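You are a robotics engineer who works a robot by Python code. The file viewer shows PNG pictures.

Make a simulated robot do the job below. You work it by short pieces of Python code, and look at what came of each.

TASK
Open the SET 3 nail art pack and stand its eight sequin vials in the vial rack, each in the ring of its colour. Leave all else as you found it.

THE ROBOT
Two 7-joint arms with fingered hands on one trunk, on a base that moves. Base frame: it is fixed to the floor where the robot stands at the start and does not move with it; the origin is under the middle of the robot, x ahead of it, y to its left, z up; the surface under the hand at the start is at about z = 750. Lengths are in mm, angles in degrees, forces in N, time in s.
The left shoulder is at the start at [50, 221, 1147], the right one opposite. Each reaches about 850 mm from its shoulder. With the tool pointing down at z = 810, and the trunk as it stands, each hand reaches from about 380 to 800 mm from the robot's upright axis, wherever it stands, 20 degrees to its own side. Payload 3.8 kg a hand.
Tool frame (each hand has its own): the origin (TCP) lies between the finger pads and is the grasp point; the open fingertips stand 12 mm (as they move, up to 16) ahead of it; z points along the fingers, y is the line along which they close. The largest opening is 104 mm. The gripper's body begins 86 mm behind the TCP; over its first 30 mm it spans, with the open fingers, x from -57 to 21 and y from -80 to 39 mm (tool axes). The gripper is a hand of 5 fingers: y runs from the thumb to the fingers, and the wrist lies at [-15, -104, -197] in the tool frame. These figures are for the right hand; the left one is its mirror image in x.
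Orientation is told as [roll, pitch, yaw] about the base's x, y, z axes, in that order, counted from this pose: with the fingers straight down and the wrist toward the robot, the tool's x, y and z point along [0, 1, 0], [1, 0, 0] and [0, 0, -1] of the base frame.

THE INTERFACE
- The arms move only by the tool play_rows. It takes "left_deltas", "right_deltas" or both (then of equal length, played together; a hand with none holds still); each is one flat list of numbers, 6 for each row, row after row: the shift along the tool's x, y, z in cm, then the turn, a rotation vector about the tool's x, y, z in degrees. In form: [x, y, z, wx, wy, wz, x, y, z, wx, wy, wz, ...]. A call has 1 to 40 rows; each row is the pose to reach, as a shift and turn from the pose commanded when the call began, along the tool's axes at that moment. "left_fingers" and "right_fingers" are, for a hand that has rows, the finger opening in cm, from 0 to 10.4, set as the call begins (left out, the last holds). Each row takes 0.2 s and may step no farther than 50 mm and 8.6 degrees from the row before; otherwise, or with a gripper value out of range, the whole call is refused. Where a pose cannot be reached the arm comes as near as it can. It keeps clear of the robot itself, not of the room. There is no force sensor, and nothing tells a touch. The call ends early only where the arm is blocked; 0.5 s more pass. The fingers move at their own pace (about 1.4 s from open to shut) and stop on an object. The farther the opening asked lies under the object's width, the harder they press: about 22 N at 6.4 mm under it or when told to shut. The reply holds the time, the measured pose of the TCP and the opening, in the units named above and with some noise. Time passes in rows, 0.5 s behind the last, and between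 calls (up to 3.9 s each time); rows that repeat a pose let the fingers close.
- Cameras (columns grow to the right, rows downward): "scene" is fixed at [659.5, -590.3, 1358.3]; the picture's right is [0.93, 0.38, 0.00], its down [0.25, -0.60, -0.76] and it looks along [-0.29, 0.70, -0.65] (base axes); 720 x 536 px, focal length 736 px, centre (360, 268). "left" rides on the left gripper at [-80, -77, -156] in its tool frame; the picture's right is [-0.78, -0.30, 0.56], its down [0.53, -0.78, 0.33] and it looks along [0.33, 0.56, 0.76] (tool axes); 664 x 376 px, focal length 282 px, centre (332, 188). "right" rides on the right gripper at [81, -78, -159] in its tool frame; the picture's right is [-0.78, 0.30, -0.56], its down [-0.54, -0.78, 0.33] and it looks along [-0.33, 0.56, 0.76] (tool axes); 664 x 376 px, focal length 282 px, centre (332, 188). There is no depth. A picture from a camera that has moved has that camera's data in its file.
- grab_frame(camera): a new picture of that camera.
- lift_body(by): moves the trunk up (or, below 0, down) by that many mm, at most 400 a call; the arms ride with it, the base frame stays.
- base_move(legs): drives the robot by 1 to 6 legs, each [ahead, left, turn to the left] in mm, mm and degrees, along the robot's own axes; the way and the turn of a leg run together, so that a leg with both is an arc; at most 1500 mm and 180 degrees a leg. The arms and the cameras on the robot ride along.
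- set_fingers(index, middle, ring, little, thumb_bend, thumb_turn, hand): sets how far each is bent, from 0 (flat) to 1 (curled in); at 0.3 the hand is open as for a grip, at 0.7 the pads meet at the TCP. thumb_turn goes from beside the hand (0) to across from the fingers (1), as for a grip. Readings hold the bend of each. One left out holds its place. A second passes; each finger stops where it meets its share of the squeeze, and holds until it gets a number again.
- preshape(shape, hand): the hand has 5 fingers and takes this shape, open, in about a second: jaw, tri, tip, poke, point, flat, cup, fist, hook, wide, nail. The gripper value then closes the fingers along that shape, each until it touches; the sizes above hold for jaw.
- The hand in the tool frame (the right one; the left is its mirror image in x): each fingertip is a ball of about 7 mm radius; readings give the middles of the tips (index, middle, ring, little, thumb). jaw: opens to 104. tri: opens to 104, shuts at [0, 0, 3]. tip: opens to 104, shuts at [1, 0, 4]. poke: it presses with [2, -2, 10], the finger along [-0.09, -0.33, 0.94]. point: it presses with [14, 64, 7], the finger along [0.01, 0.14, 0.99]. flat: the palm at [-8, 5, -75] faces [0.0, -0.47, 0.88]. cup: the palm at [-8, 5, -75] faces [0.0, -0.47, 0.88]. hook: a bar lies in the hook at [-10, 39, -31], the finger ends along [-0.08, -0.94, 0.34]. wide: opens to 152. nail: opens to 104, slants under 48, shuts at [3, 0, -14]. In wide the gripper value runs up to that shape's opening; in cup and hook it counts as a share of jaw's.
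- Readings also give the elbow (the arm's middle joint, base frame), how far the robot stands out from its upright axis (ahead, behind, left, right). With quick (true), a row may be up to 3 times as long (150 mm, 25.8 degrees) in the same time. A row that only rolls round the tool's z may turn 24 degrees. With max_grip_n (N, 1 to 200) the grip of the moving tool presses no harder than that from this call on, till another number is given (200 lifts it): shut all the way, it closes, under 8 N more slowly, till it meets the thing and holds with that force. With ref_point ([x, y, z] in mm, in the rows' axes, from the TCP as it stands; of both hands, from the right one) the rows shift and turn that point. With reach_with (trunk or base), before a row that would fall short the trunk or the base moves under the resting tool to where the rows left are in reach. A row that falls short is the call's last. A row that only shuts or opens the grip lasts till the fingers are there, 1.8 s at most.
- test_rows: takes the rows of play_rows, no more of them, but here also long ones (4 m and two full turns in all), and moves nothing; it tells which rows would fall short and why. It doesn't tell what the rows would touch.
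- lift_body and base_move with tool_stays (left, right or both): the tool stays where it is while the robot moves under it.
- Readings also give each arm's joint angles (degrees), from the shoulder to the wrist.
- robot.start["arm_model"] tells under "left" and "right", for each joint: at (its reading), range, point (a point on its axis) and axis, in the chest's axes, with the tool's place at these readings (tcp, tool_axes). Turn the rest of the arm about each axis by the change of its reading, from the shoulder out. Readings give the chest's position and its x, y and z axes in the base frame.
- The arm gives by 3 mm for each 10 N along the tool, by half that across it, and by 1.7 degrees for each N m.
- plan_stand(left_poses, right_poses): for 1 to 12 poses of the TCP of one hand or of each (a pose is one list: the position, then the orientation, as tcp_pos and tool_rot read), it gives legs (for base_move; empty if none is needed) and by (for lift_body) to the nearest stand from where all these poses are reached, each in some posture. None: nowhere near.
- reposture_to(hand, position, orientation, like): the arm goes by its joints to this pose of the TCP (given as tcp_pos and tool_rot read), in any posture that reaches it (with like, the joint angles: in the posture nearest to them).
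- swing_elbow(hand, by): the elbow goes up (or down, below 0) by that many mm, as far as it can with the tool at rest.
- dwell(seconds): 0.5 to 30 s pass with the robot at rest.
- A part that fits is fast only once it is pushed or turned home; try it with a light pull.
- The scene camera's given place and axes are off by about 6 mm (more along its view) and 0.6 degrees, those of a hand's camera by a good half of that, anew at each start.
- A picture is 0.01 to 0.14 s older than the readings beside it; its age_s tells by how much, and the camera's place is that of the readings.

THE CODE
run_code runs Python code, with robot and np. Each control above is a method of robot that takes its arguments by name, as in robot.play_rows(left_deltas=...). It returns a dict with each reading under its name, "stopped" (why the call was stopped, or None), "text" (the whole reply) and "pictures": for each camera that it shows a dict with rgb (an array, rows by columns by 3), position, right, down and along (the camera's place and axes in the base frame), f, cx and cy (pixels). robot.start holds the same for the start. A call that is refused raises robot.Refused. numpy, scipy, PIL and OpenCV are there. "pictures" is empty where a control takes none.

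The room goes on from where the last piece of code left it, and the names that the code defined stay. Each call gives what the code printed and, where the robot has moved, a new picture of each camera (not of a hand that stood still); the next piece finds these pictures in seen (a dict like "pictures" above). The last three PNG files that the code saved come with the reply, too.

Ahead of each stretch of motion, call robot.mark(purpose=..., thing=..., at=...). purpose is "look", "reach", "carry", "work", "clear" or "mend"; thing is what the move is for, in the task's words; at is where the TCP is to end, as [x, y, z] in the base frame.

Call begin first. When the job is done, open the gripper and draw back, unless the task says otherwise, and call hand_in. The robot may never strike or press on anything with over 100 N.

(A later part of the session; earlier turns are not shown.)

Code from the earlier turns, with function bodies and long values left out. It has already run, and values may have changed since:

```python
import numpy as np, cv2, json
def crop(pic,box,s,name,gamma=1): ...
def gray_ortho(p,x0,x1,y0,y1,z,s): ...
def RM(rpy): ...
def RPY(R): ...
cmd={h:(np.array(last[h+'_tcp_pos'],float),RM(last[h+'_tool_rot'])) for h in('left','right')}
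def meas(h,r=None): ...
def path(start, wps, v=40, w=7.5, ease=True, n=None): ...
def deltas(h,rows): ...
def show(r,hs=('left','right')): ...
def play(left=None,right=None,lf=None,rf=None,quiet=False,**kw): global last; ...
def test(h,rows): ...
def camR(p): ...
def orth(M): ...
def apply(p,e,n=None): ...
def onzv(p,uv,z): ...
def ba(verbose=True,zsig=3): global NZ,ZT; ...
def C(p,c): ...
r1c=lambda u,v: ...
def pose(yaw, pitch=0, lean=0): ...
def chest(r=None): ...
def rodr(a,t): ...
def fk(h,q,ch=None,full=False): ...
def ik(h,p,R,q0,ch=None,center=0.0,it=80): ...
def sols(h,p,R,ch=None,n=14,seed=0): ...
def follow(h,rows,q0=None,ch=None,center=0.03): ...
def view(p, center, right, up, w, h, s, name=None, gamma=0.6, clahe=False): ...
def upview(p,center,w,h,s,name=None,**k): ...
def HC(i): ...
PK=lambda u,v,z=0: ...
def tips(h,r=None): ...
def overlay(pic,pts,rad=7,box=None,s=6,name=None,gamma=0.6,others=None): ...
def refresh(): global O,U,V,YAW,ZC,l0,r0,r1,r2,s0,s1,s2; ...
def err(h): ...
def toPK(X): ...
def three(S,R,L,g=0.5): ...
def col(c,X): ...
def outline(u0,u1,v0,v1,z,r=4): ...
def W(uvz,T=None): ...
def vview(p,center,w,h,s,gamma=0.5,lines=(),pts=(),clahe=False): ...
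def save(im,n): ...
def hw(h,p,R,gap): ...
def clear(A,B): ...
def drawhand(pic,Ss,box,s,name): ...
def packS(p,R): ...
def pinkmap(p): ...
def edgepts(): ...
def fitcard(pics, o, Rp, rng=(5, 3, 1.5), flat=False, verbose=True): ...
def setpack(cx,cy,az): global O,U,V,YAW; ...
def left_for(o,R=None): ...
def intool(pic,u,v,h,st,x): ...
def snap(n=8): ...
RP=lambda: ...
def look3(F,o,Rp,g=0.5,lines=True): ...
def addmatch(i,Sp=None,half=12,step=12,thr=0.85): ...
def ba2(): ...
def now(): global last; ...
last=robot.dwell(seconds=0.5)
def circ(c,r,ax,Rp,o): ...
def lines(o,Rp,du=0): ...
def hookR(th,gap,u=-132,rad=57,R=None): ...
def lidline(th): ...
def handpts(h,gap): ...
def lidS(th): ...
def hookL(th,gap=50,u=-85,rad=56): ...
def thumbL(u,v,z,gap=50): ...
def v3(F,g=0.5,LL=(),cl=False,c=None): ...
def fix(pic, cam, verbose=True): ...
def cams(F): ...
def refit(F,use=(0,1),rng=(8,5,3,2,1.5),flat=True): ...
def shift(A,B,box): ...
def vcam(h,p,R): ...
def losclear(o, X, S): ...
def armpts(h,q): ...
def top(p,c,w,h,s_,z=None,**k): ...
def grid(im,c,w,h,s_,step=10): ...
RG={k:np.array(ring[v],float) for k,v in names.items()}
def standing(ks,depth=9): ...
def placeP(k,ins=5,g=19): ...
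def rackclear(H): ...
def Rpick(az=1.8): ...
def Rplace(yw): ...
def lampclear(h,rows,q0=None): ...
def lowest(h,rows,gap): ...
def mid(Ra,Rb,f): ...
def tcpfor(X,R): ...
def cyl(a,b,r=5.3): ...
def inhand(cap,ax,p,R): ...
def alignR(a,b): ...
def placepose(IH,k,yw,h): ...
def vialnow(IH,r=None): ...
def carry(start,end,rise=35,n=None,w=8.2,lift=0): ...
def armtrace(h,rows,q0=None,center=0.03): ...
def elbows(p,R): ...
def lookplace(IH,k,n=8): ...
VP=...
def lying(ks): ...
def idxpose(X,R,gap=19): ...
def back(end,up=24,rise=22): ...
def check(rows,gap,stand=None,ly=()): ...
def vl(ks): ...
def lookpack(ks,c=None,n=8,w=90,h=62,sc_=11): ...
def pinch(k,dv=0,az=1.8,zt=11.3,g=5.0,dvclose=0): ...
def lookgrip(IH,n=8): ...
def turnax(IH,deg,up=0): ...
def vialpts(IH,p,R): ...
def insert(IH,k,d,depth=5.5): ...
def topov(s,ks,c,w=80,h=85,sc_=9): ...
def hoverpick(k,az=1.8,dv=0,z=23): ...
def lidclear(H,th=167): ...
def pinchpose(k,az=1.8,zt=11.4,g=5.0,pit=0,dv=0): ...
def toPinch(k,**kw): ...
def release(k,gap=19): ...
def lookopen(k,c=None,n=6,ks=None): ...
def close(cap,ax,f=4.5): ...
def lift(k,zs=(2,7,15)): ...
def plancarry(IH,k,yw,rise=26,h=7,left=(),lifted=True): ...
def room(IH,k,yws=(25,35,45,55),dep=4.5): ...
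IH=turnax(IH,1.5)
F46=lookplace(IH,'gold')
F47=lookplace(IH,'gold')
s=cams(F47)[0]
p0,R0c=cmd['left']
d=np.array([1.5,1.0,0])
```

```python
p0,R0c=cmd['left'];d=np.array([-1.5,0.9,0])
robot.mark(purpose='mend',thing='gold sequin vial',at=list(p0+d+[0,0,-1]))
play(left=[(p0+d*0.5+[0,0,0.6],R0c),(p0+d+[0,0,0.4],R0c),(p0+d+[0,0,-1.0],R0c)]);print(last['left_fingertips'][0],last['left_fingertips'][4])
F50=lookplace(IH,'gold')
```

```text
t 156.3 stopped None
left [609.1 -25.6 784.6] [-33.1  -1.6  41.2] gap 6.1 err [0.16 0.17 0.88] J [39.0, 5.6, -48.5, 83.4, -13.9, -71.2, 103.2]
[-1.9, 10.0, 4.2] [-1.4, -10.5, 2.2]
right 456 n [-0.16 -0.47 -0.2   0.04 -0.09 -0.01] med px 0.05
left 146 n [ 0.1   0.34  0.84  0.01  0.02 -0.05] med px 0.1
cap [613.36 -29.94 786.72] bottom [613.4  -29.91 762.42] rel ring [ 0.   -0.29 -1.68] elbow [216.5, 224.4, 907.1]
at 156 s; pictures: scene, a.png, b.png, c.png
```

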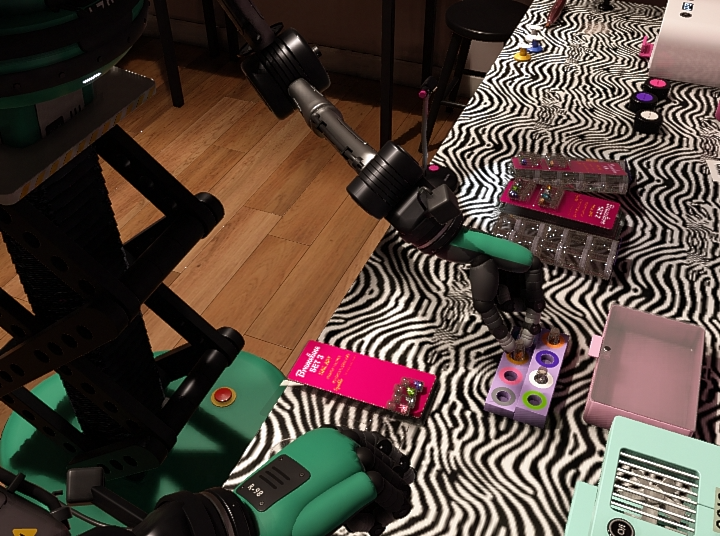

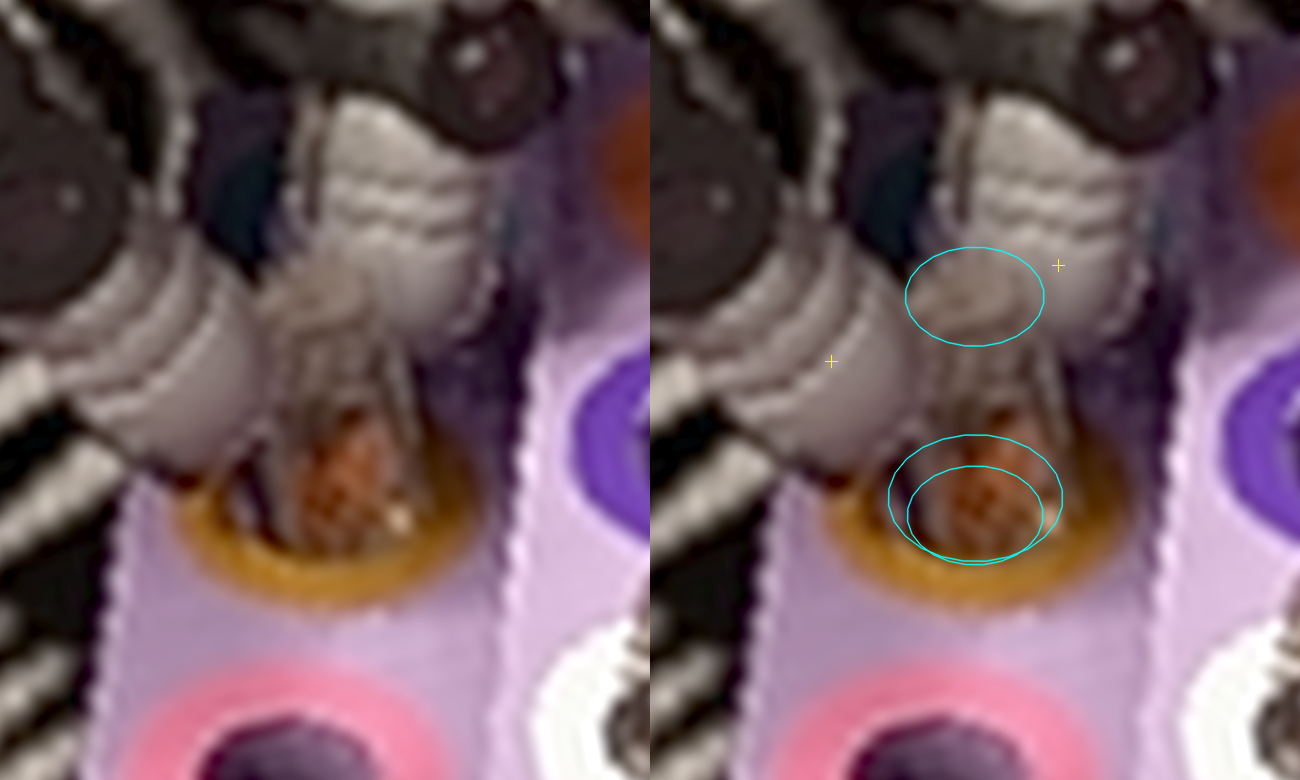

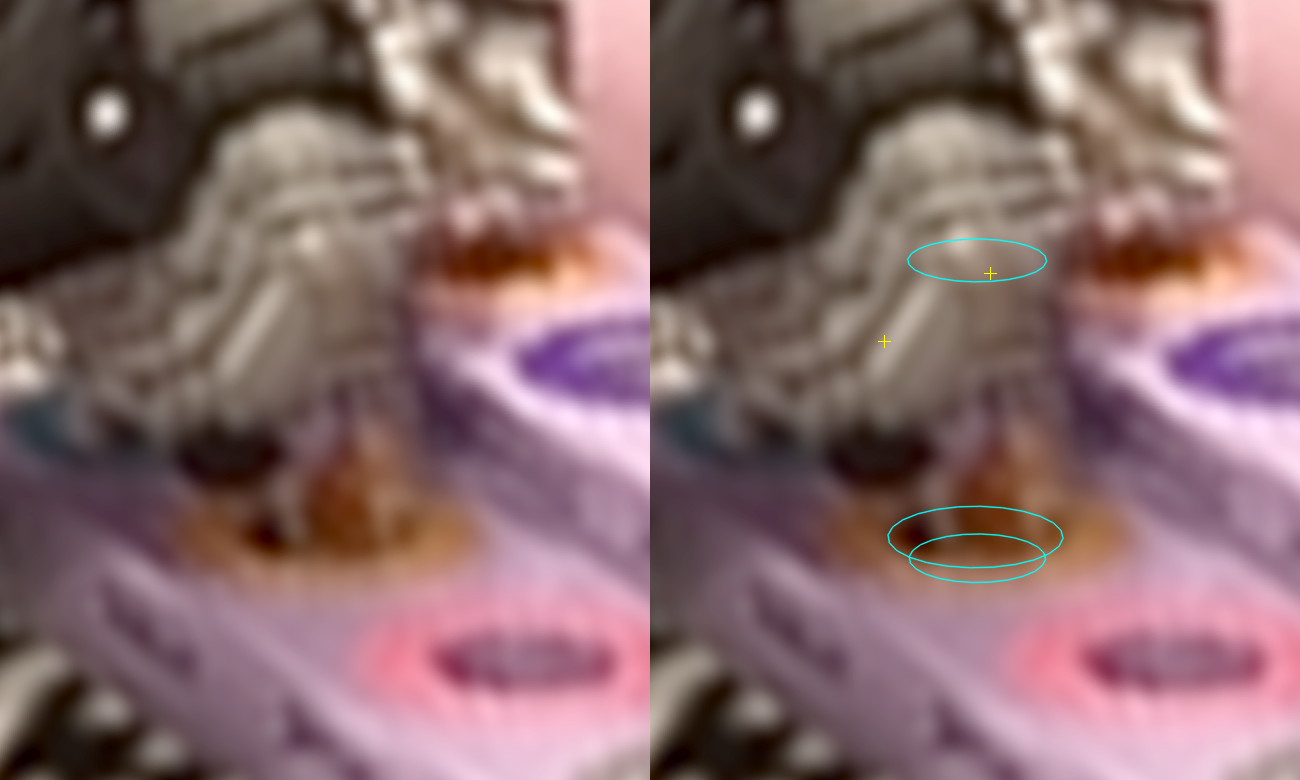

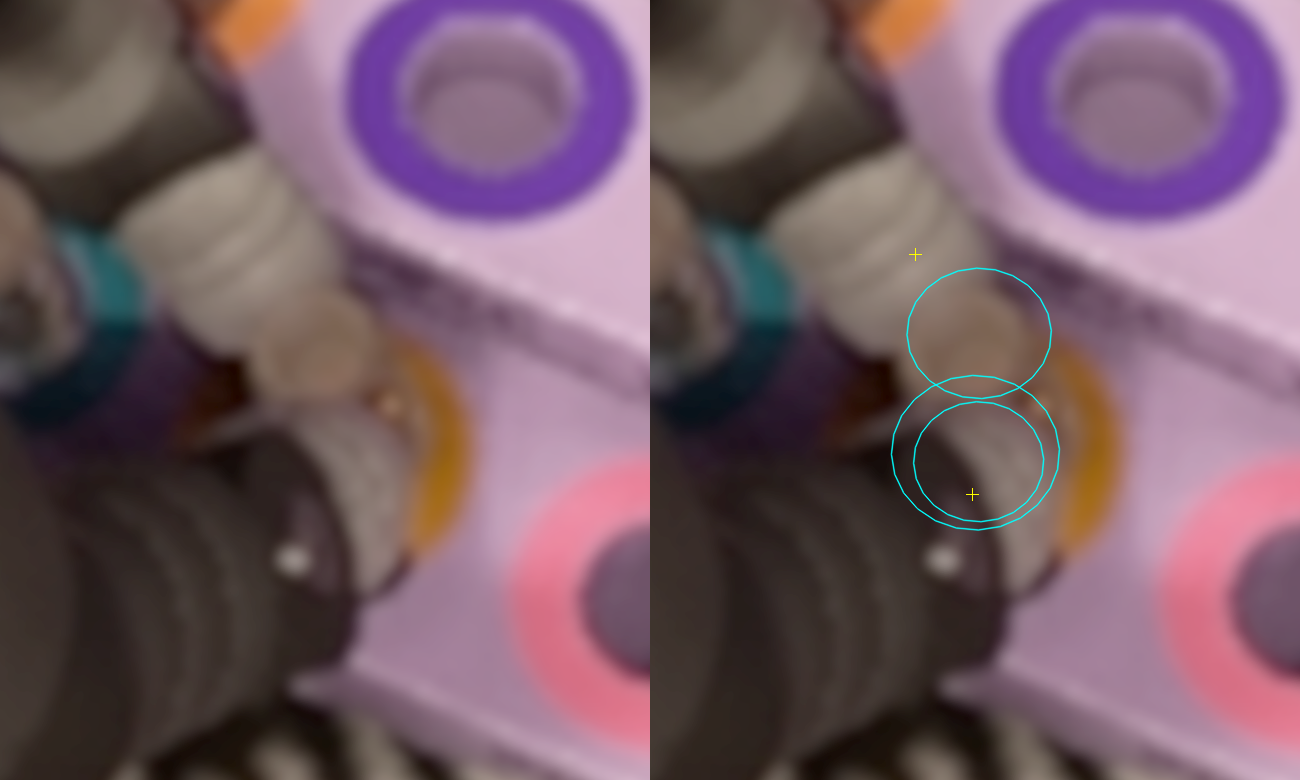

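```python
p0,R0c=cmd['left'];d=np.array([-2.0,0.5,0])
robot.mark(purpose='mend',thing='gold sequin vial',at=list(p0+d+[0,0,3.5]))
play(left=[(p0+[0,0,4],R0c),(p0+d+[0,0,5],R0c),(p0+d+[0,0,3.5],R0c)]);print(last['left_fingertips'][0],last['left_fingertips'][4])
F51=lookplace(IH,'gold',12)
```

```text
t 157.1 stopped None
left [608.1 -25.4 788.5] [-33.1  -1.6  41.2] gap 6.2 err [ 1.16 -0.13  1.28] J [39.0, 5.6, -48.3, 84.1, -13.8, -71.8, 102.9]
[-1.9, 10.0, 4.2] [-1.4, -10.5, 2.2]
right 456 n [-0.17 -0.44 -0.17  0.05 -0.09 -0.01] med px 0.05
left 152 n [-0.09 -0.49  0.28 -0.07  0.05  0.02] med px 0.07
cap [612.36 -29.74 790.62] bottom [612.4  -29.71 766.32] rel ring [-1.   -0.09  2.22] elbow [216.5, 224.4, 907.1]
at 157 s; pictures: scene, left, a.png, b.png, c.png
```

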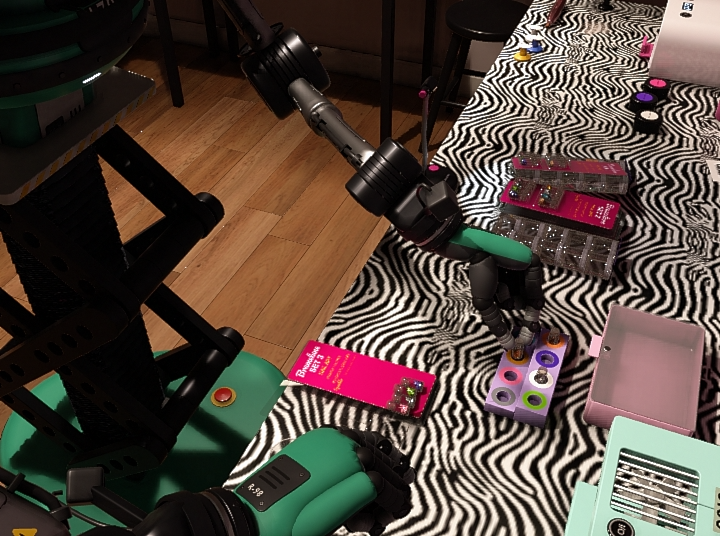

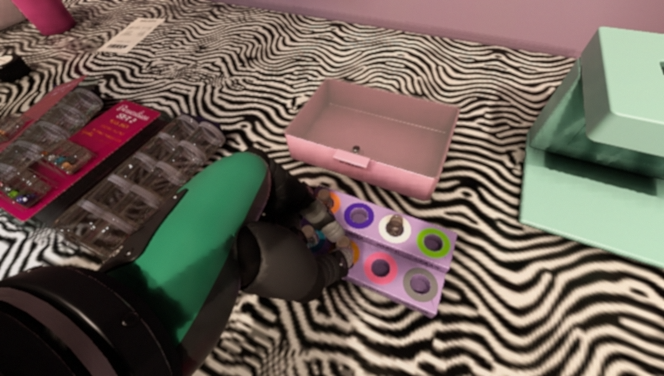

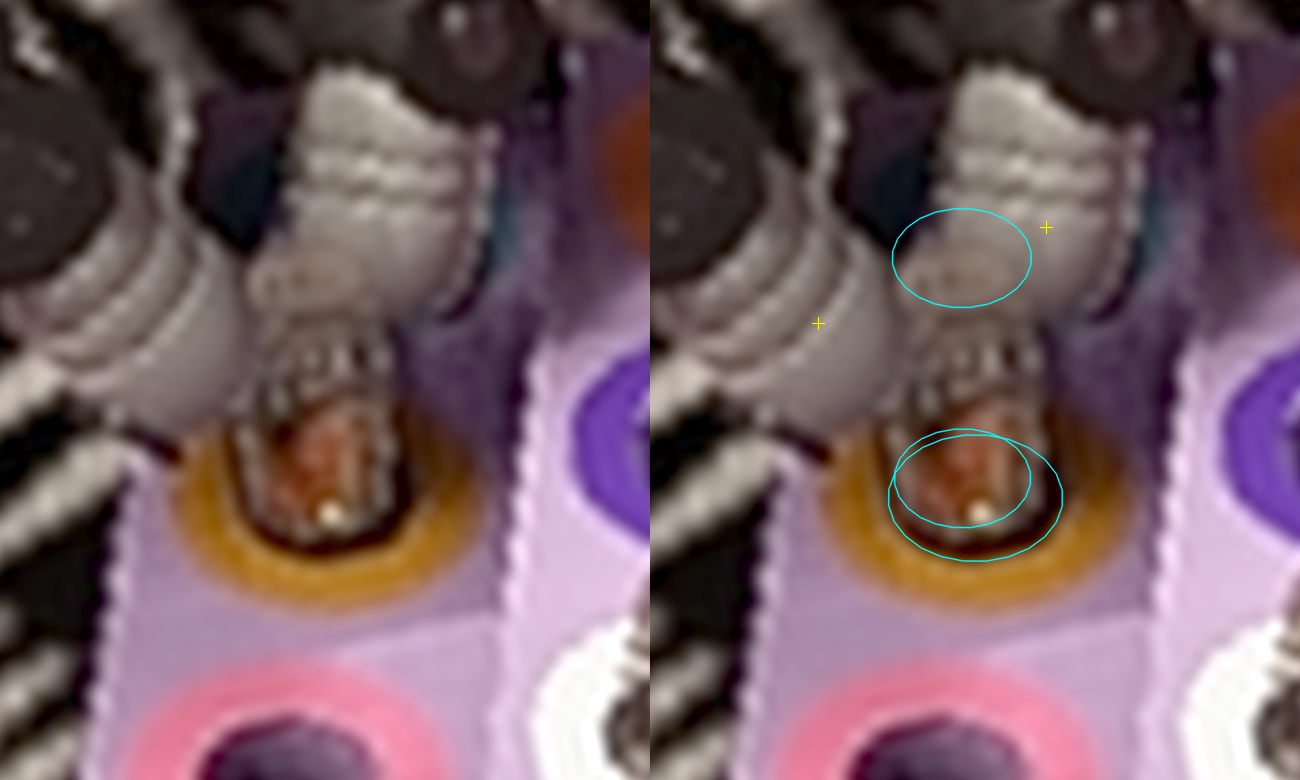

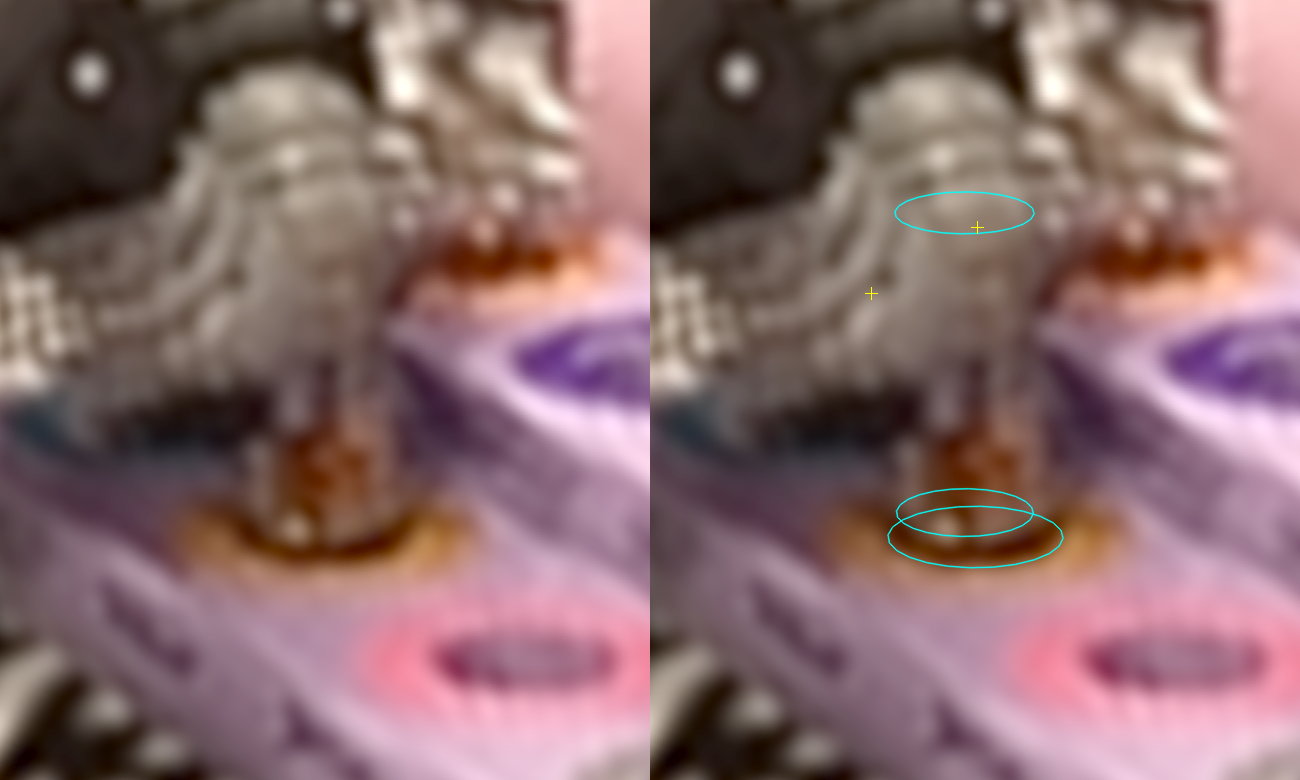

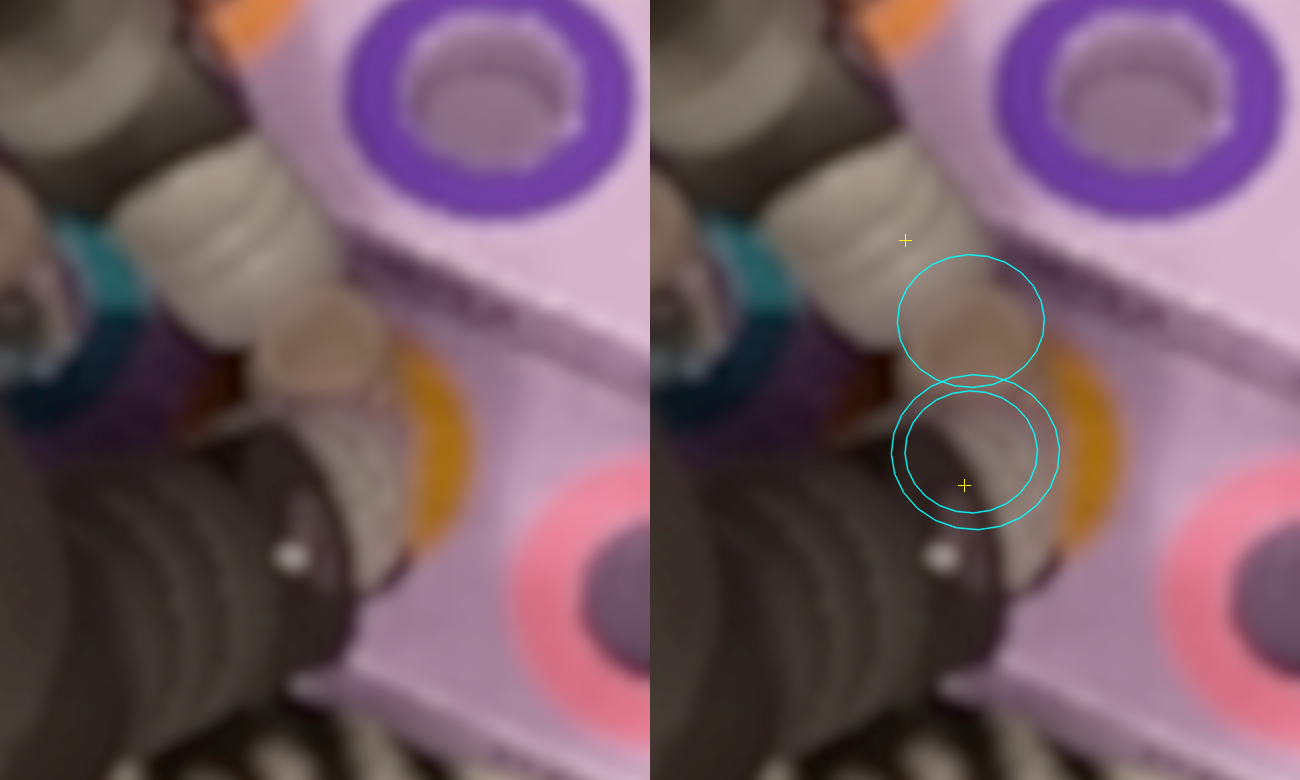

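```python
p0,R0c=cmd['left']
robot.mark(purpose='carry',thing='gold sequin vial',at=list(p0+[0,0,-6]))
play(left=[(p0+[0,0,-z],R0c) for z in(1.5,3.7,6)]);print(last['left_fingertips'][0],last['left_fingertips'][4])
F52=lookplace(IH,'gold')
```

```text
t 157.9 stopped None
left [606.8 -25.3 784.3] [-33.3  -1.9  41.2] gap 6.6 err [-0.14 -0.03  3.08] J [38.7, 5.5, -48.4, 83.6, -14.2, -71.1, 103.3]
[-1.9, 10.0, 4.2] [-1.4, -10.5, 2.2]
right 456 n [-0.18 -0.51 -0.2   0.04 -0.09 -0.01] med px 0.05
left 147 n [-0.63 -1.6   0.22 -0.06  0.05 -0.07] med px 0.1
cap [611.05 -29.64 786.44] bottom [611.23 -29.6  762.14] rel ring [-2.16  0.03 -1.96] elbow [214.0, 227.2, 903.4]
at 158 s; pictures: scene, left, a.png, b.png, c.png
```

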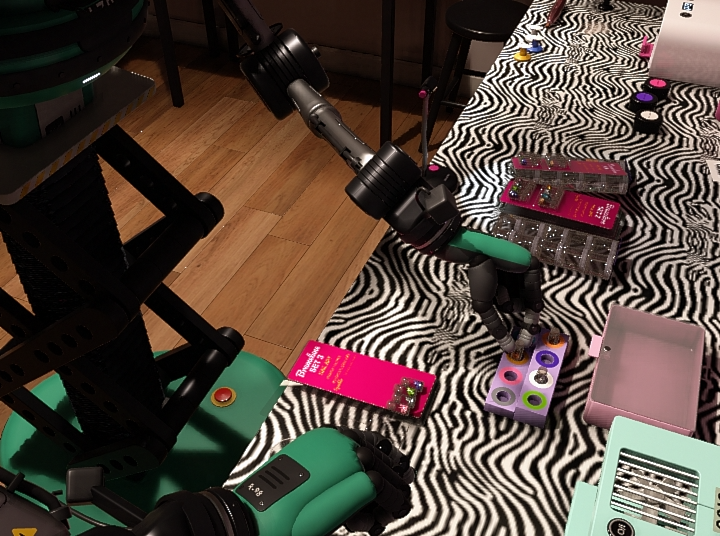

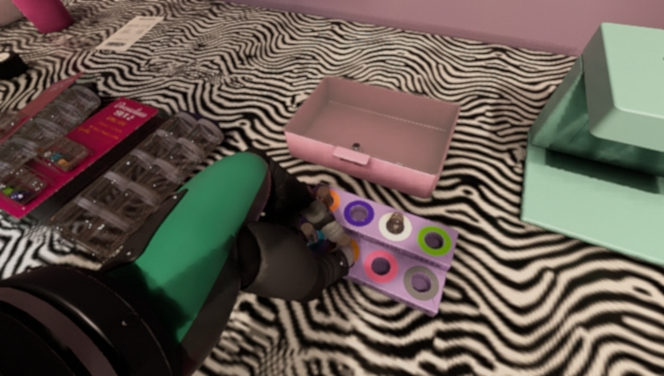

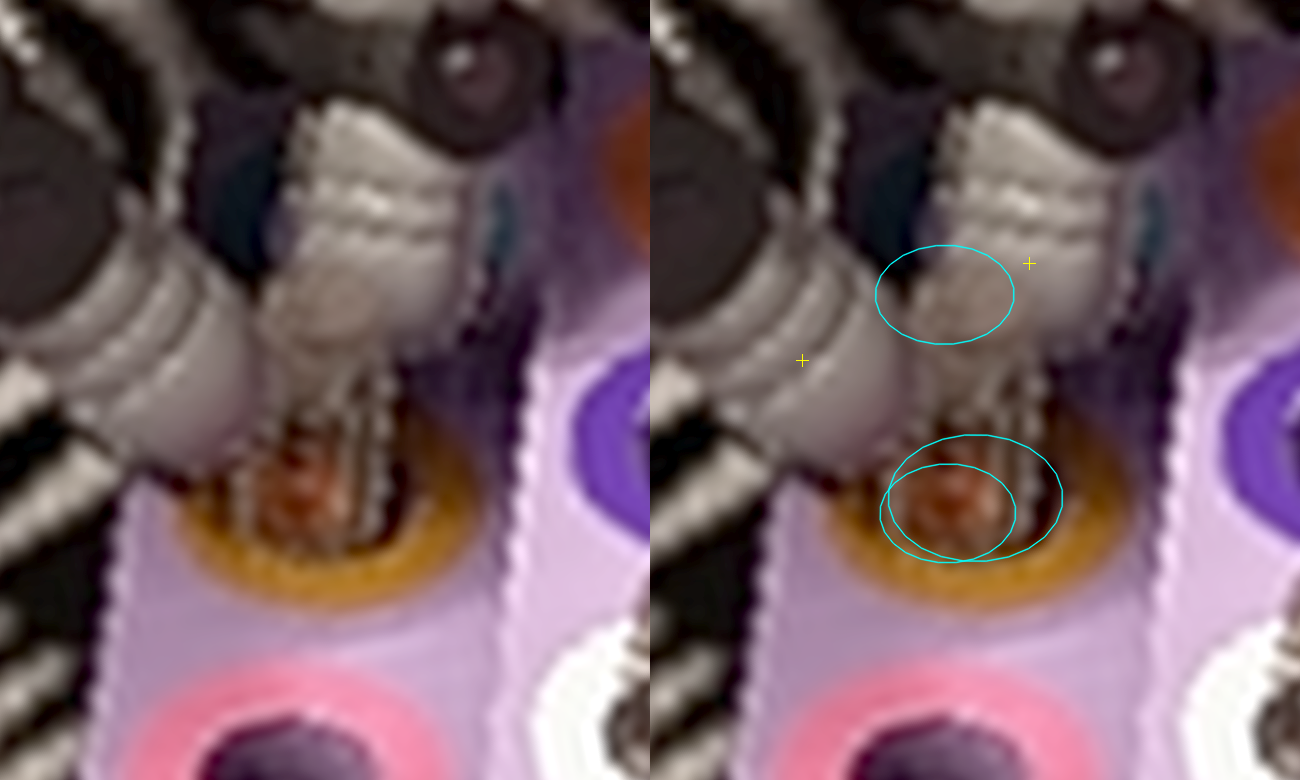

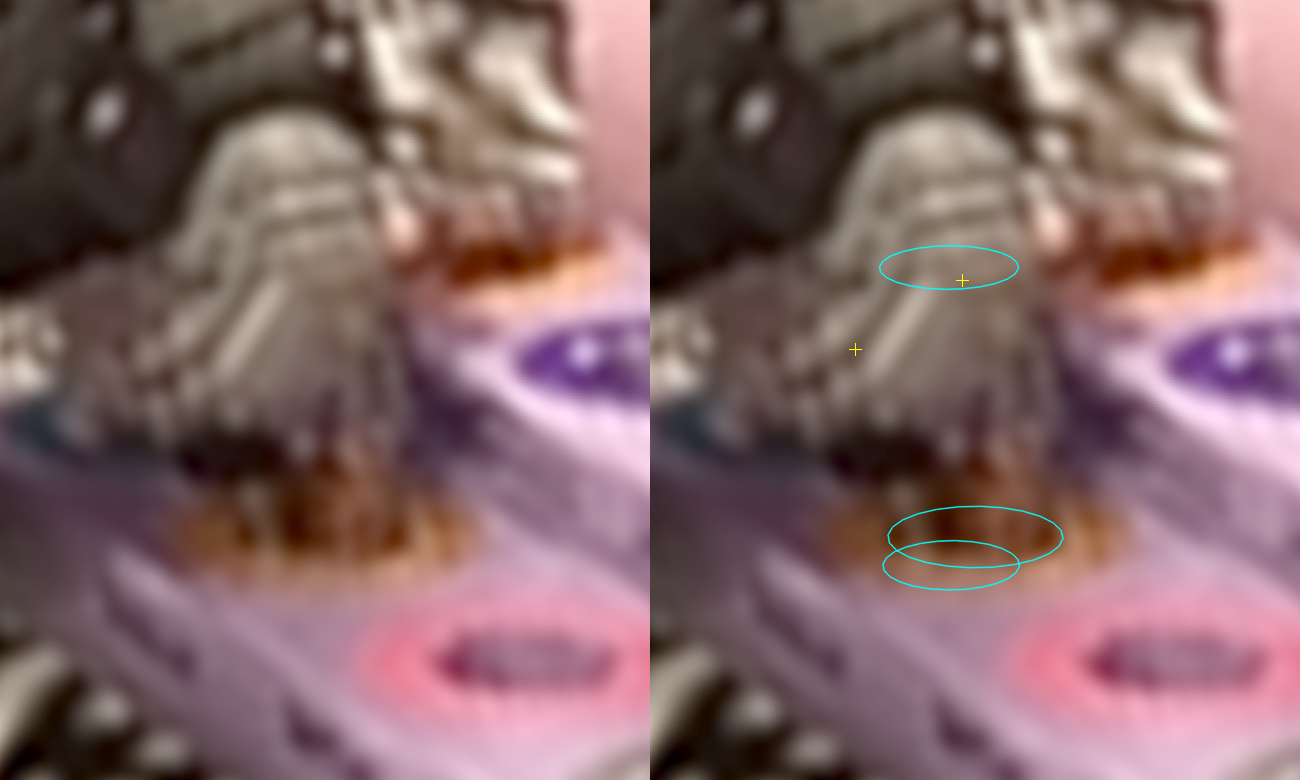

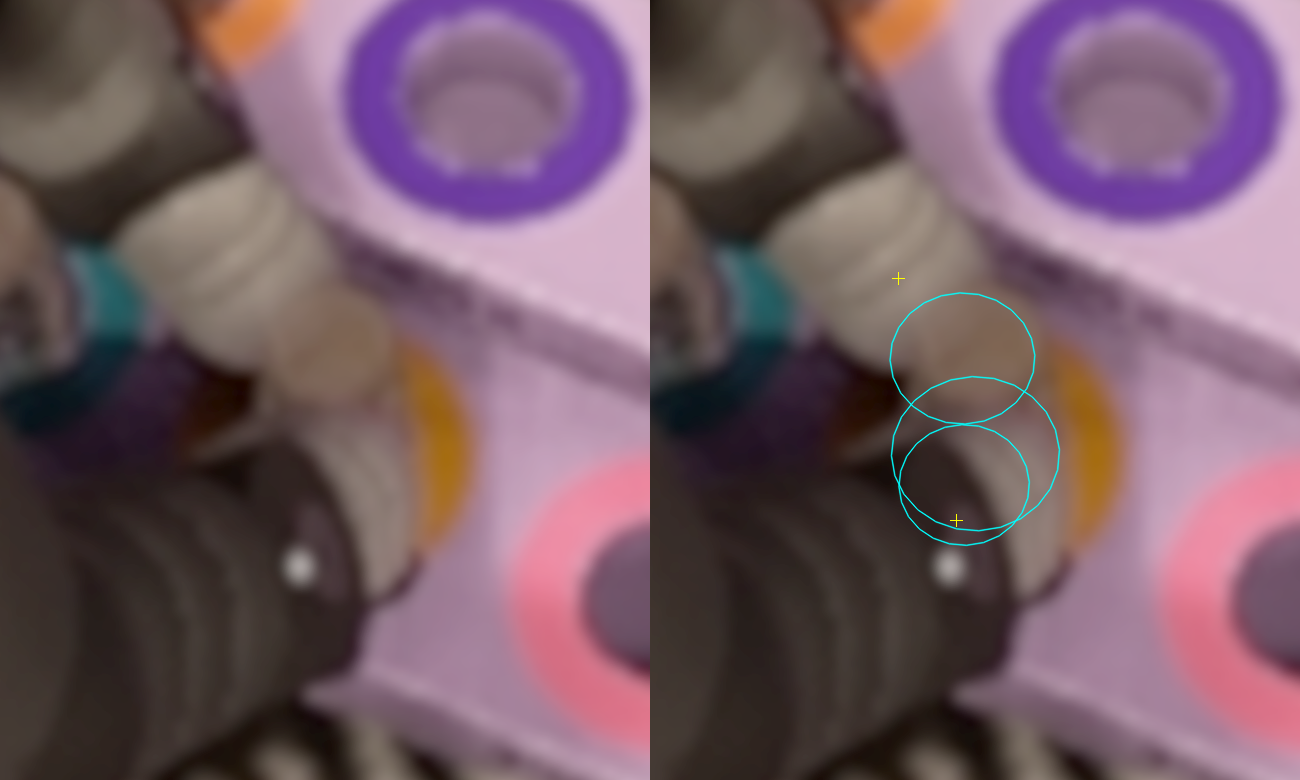

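```python
def camR(c): return np.array([c['right'],c['down'],c['along']]).T
l0=cams(F46)[2];X0=vialnow(IH,F46['st'])[1];xc=camR(l0).T@(X0-l0['position'])
for nm in range(46,53):
    F=globals()['F%d'%nm];l=cams(F)[2];X=l['position']+camR(l)@xc
    print(nm,(X-RG['gold']).round(2),(vialnow(IH,F['st'])[1]-RG['gold']).round(2))
l=cams(F52)[2];s=cams(F52)[0]
ims=[]
for k in('purple','pink','silver','green'):
    c=RG[k];a=view(l,c,[0,-1,0],[1,0,0],28,28,12,gamma=0.8).copy();b=view(s,c,[0,-1,0],[1,0,0],28,28,12,gamma=0.8).copy()
    for im in(a,b):
        for r in(6,7): cv2.circle(im,(168*16,168*16),int(r*12*16),(0,255,255),1,cv2.LINE_AA,4)
    ims.append(np.vstack([view(l,c,[0,-1,0],[1,0,0],28,28,12,gamma=0.8),a,b]))
save(np.hstack(ims),'a.png')
```

```text
46 [0.82 1.43 6.52] [0.82 1.43 6.52]
47 [-1.16 -0.6  -2.73] [-2.   -0.8  -2.16]
48 [-1.13 -1.56  1.32] [-2.43 -3.31  3.12]
49 [ 0.74 -0.09 -1.72] [ 1.   -0.09 -0.78]
50 [-0.53  1.16 -2.88] [ 0.   -0.29 -1.68]
51 [-1.58  0.76  0.73] [-1.   -0.09  2.22]
52 [-1.6   0.56 -2.98] [-2.16  0.03 -1.96]
at 158 s; pictures: a.png
```

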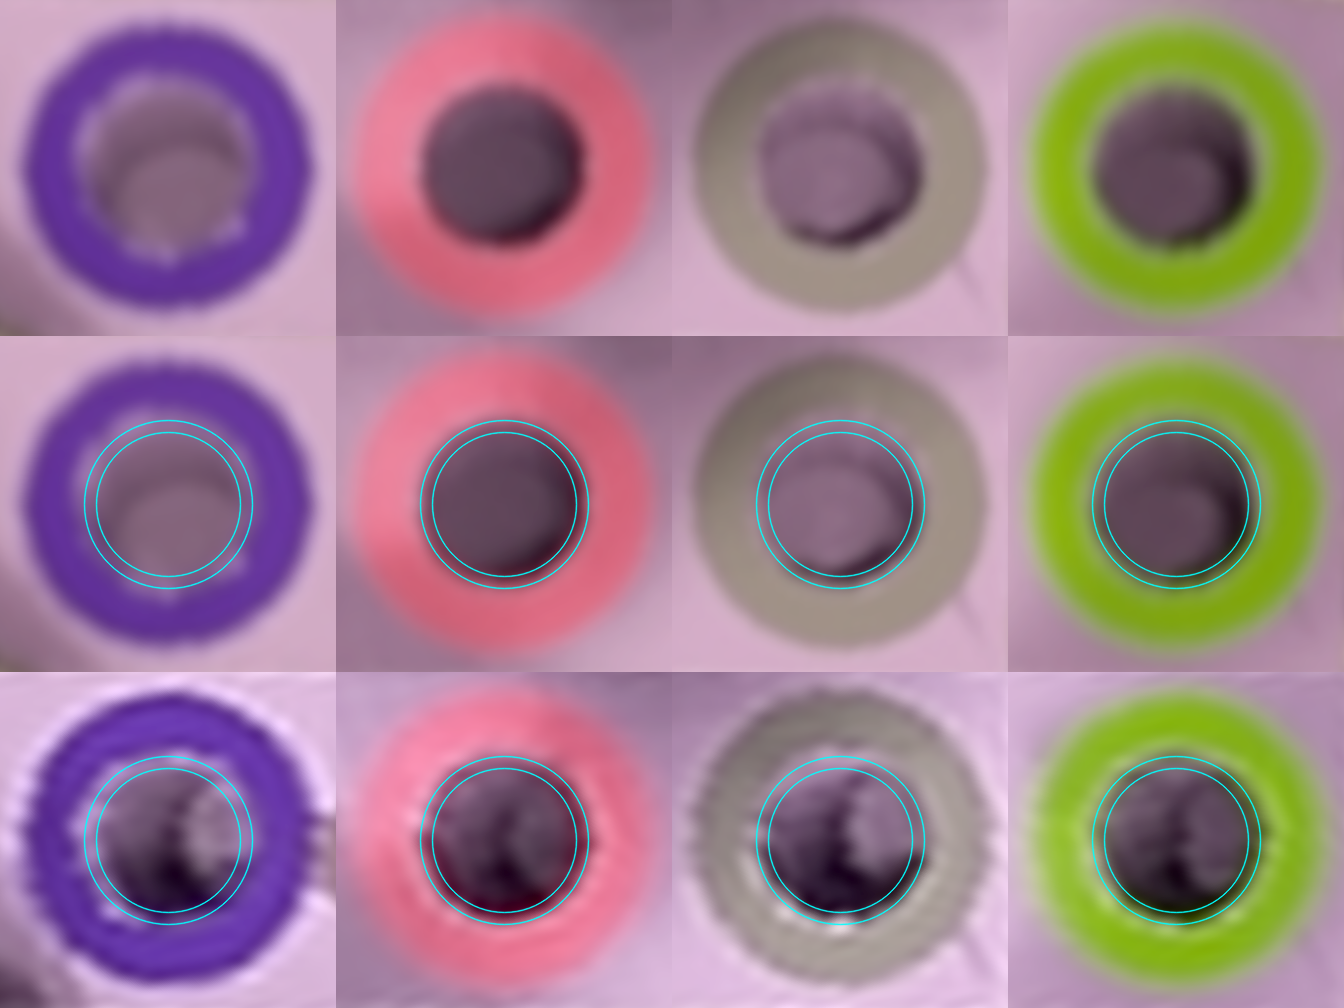

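```python
s,r_,l=cams(F52);c=RG['teal']+[0,-8,18]
LL=cyl(RG['teal']+[0,0,-8.5],RG['teal']+[0,0,15.8],4.6)
T=tips('left');print(T-RG['teal']);print(last['left_fingertips'])
save(np.hstack([vview(s,c,90,90,8,0.45),vview(s,c,90,90,8,0.45,LL,T)]),'a.png')
save(np.hstack([vview(r_,c,100,90,7.5,0.45),vview(r_,c,100,90,7.5,0.45,LL,T)]),'b.png')
save(np.hstack([vview(cams(F51)[2],c,70,70,10,0.45),vview(l,c,70,70,10,0.45,LL,T)]),'c.png')
H=hw('left',*meas('left'),6);S_=standing(['teal'],8.5)
D=np.linalg.norm(H[:,None,:3]-S_[None,:,:3],axis=2)-H[:,None,3]-S_[None,:,3];o=np.argsort(D.min(1))[:4];print(o,D.min(1)[o],handpts('left',6)[o],H[o,:3]-RG['teal'])
```

```text
[[  3.04 -21.9   17.94]
 [-34.06  -1.87  60.68]
 [-47.43  11.41  57.74]
 [-58.01  19.19  56.04]
 [-13.41 -34.28  18.65]]
[[-1.9, 10.0, 4.2], [7.4, -3.3, -53.6], [24.7, -4.7, -61.5], [36.3, -7.6, -67.2], [-1.4, -10.5, 2.2]]
[ 1  2  0 22] [ 4.91  4.91  7.27 10.36] [[ -2.   20.4  -8.    9. ]
 [ -2.   20.4  -8.    9. ]
 [ -0.   10.6   3.5   7.5]
 [ 12.   25.  -27.   10. ]] [[  6.25 -10.3   28.53]
 [  6.25 -10.3   28.53]
 [  2.2  -20.01  17.5 ]
 [ -5.08   9.21  36.87]]
at 158 s; pictures: a.png, b.png, c.png
```

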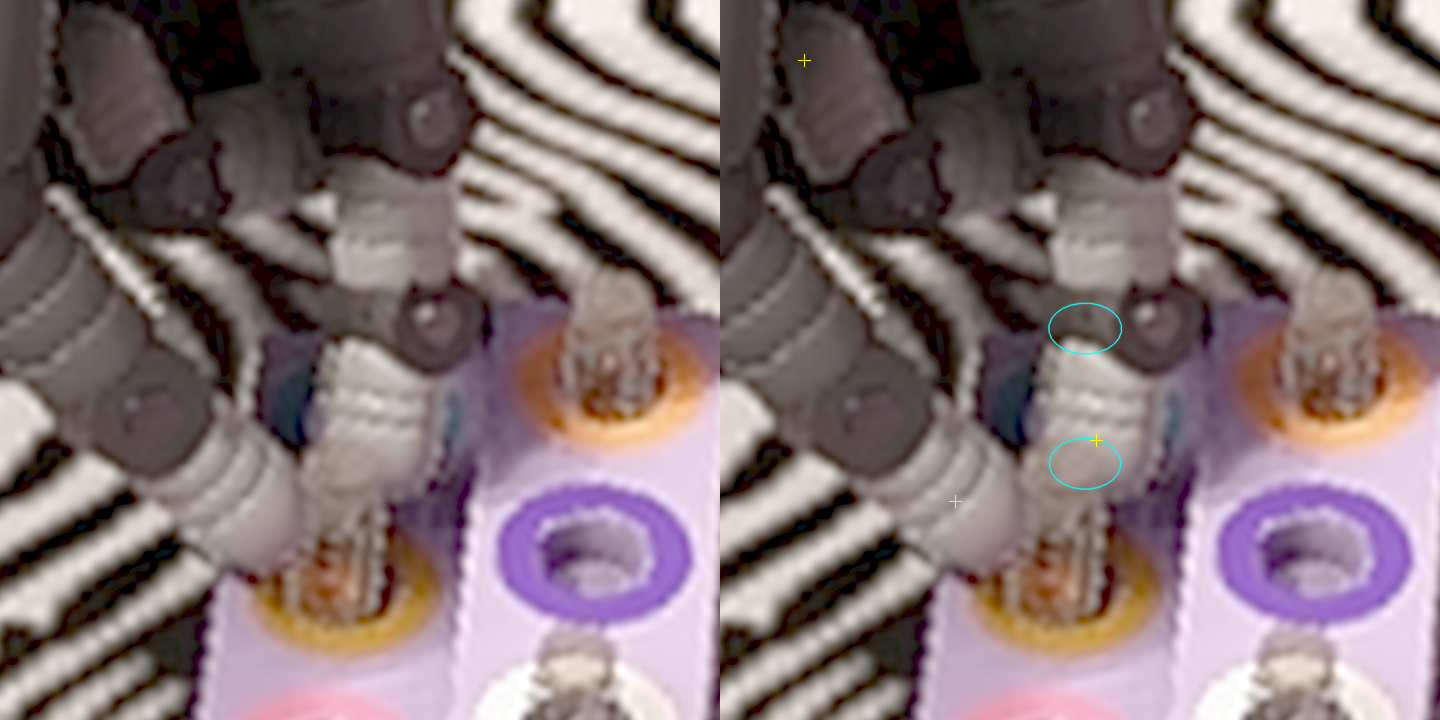

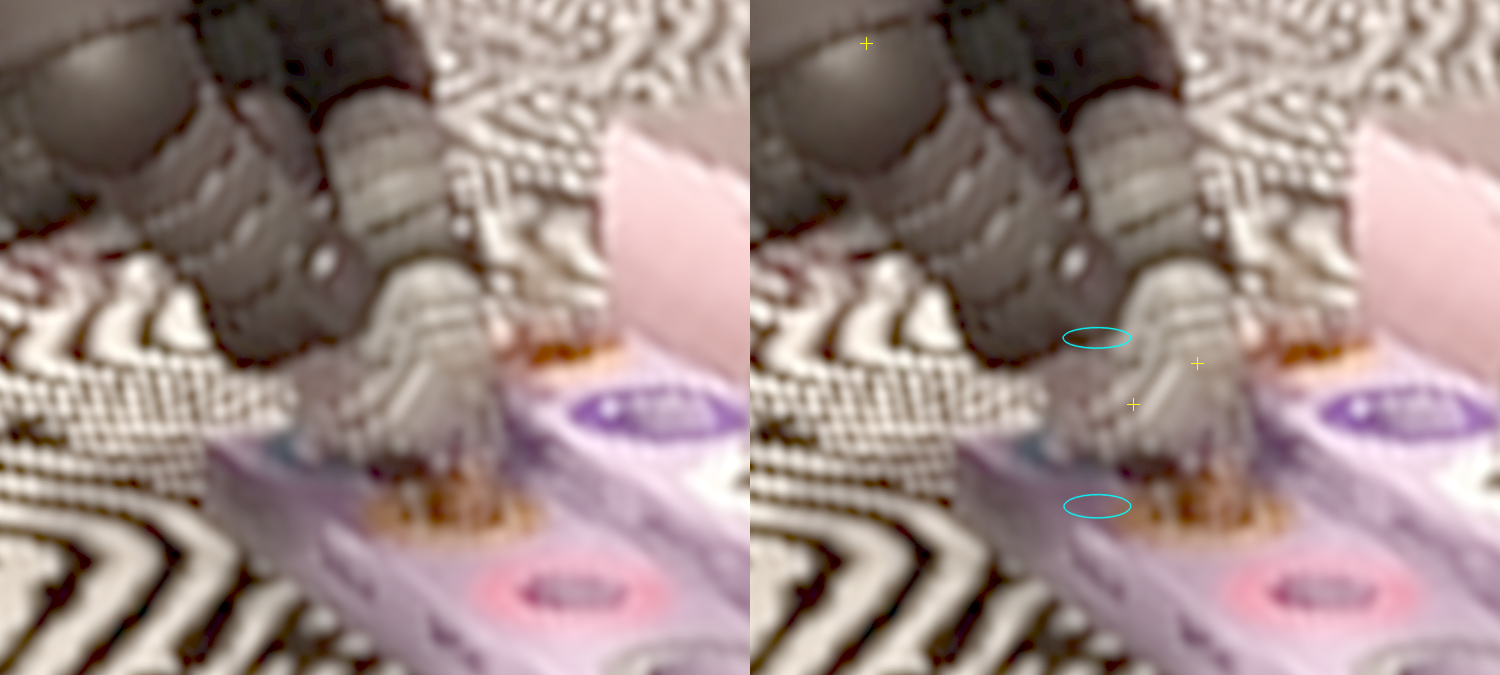

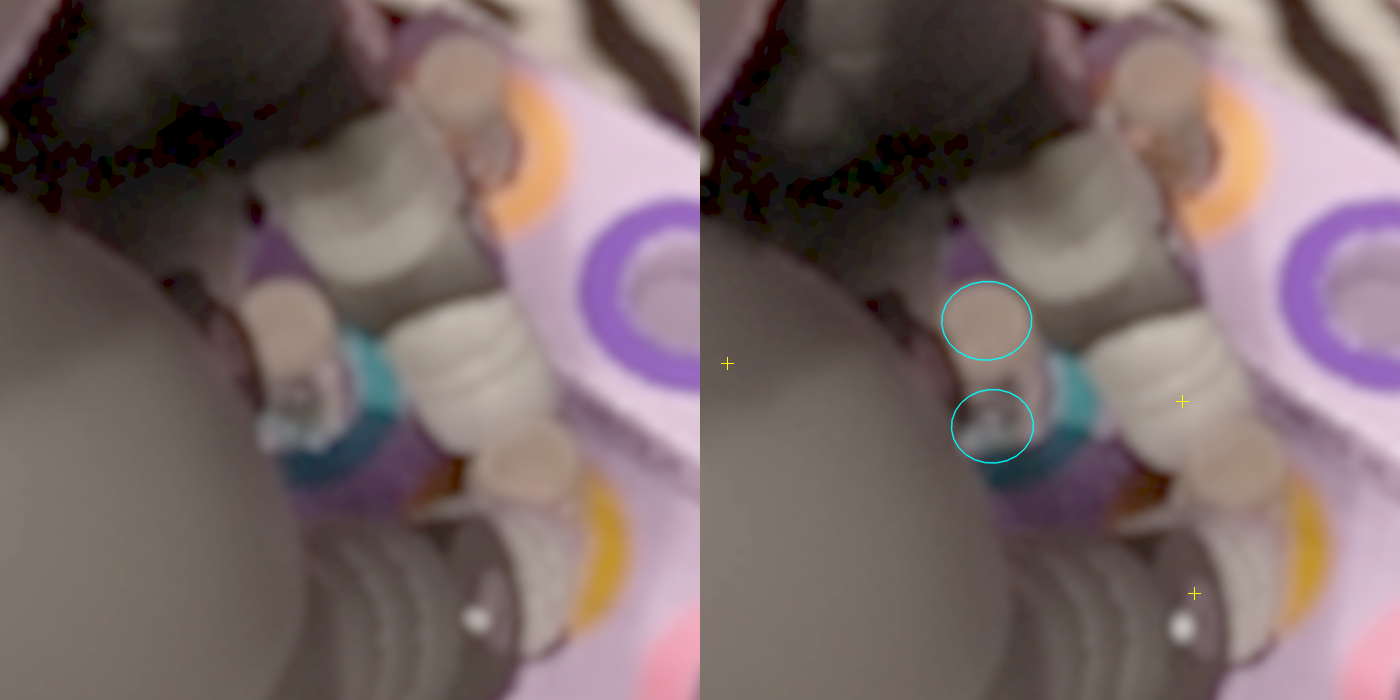

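```python
p0,R0c=cmd['left'];d=np.array([0.8,0.2,0])
robot.mark(purpose='mend',thing='gold sequin vial',at=list(p0+d+[0,0,5.8]))
play(left=[(p0+[0,0,5],R0c),(p0+d+[0,0,7],R0c),(p0+d+[0,0,5.8],R0c)])
def track(F):
    l=cams(F)[2];print('true',(l['position']+camR(l)@xc-RG['gold']).round(2))
def lookfoot(k,n=16,h=1.5,F=None):
    F=F or snap(n);s,r_,l=cams(F);c=RG[k]+[0,0,4];o=[]
    for cam in(s,r_):
        a=vview(cam,c,28,30,22,0.6);b=vview(cam,c,28,30,22,0.6,[cyl(RG[k],RG[k]+[0,0,1],6.65)[0]]+cyl(RG[k]+[0,0,h],RG[k]+[0,0,h+10],5.6));o.append(np.vstack([a,b]))
    save(np.hstack(o),'a.png');return F
F53=lookfoot('gold',h=1.2);track(F53)
```

```text
t 158.9 stopped None
left [607.3 -25.6 786.5] [-33.   -1.7  41.2] gap 6.5 err [-0.44 -0.53 -0.52] J [39.5, 6.1, -49.1, 84.0, -13.2, -71.8, 103.6]
right 466 n [-0.23 -0.51 -0.21  0.04 -0.09 -0.  ] med px 0.05
left 151 n [-1.05 -0.43  0.31 -0.04  0.08 -0.07] med px 0.09
true [-1.37  1.   -0.89]
at 159 s; pictures: scene, a.png
```

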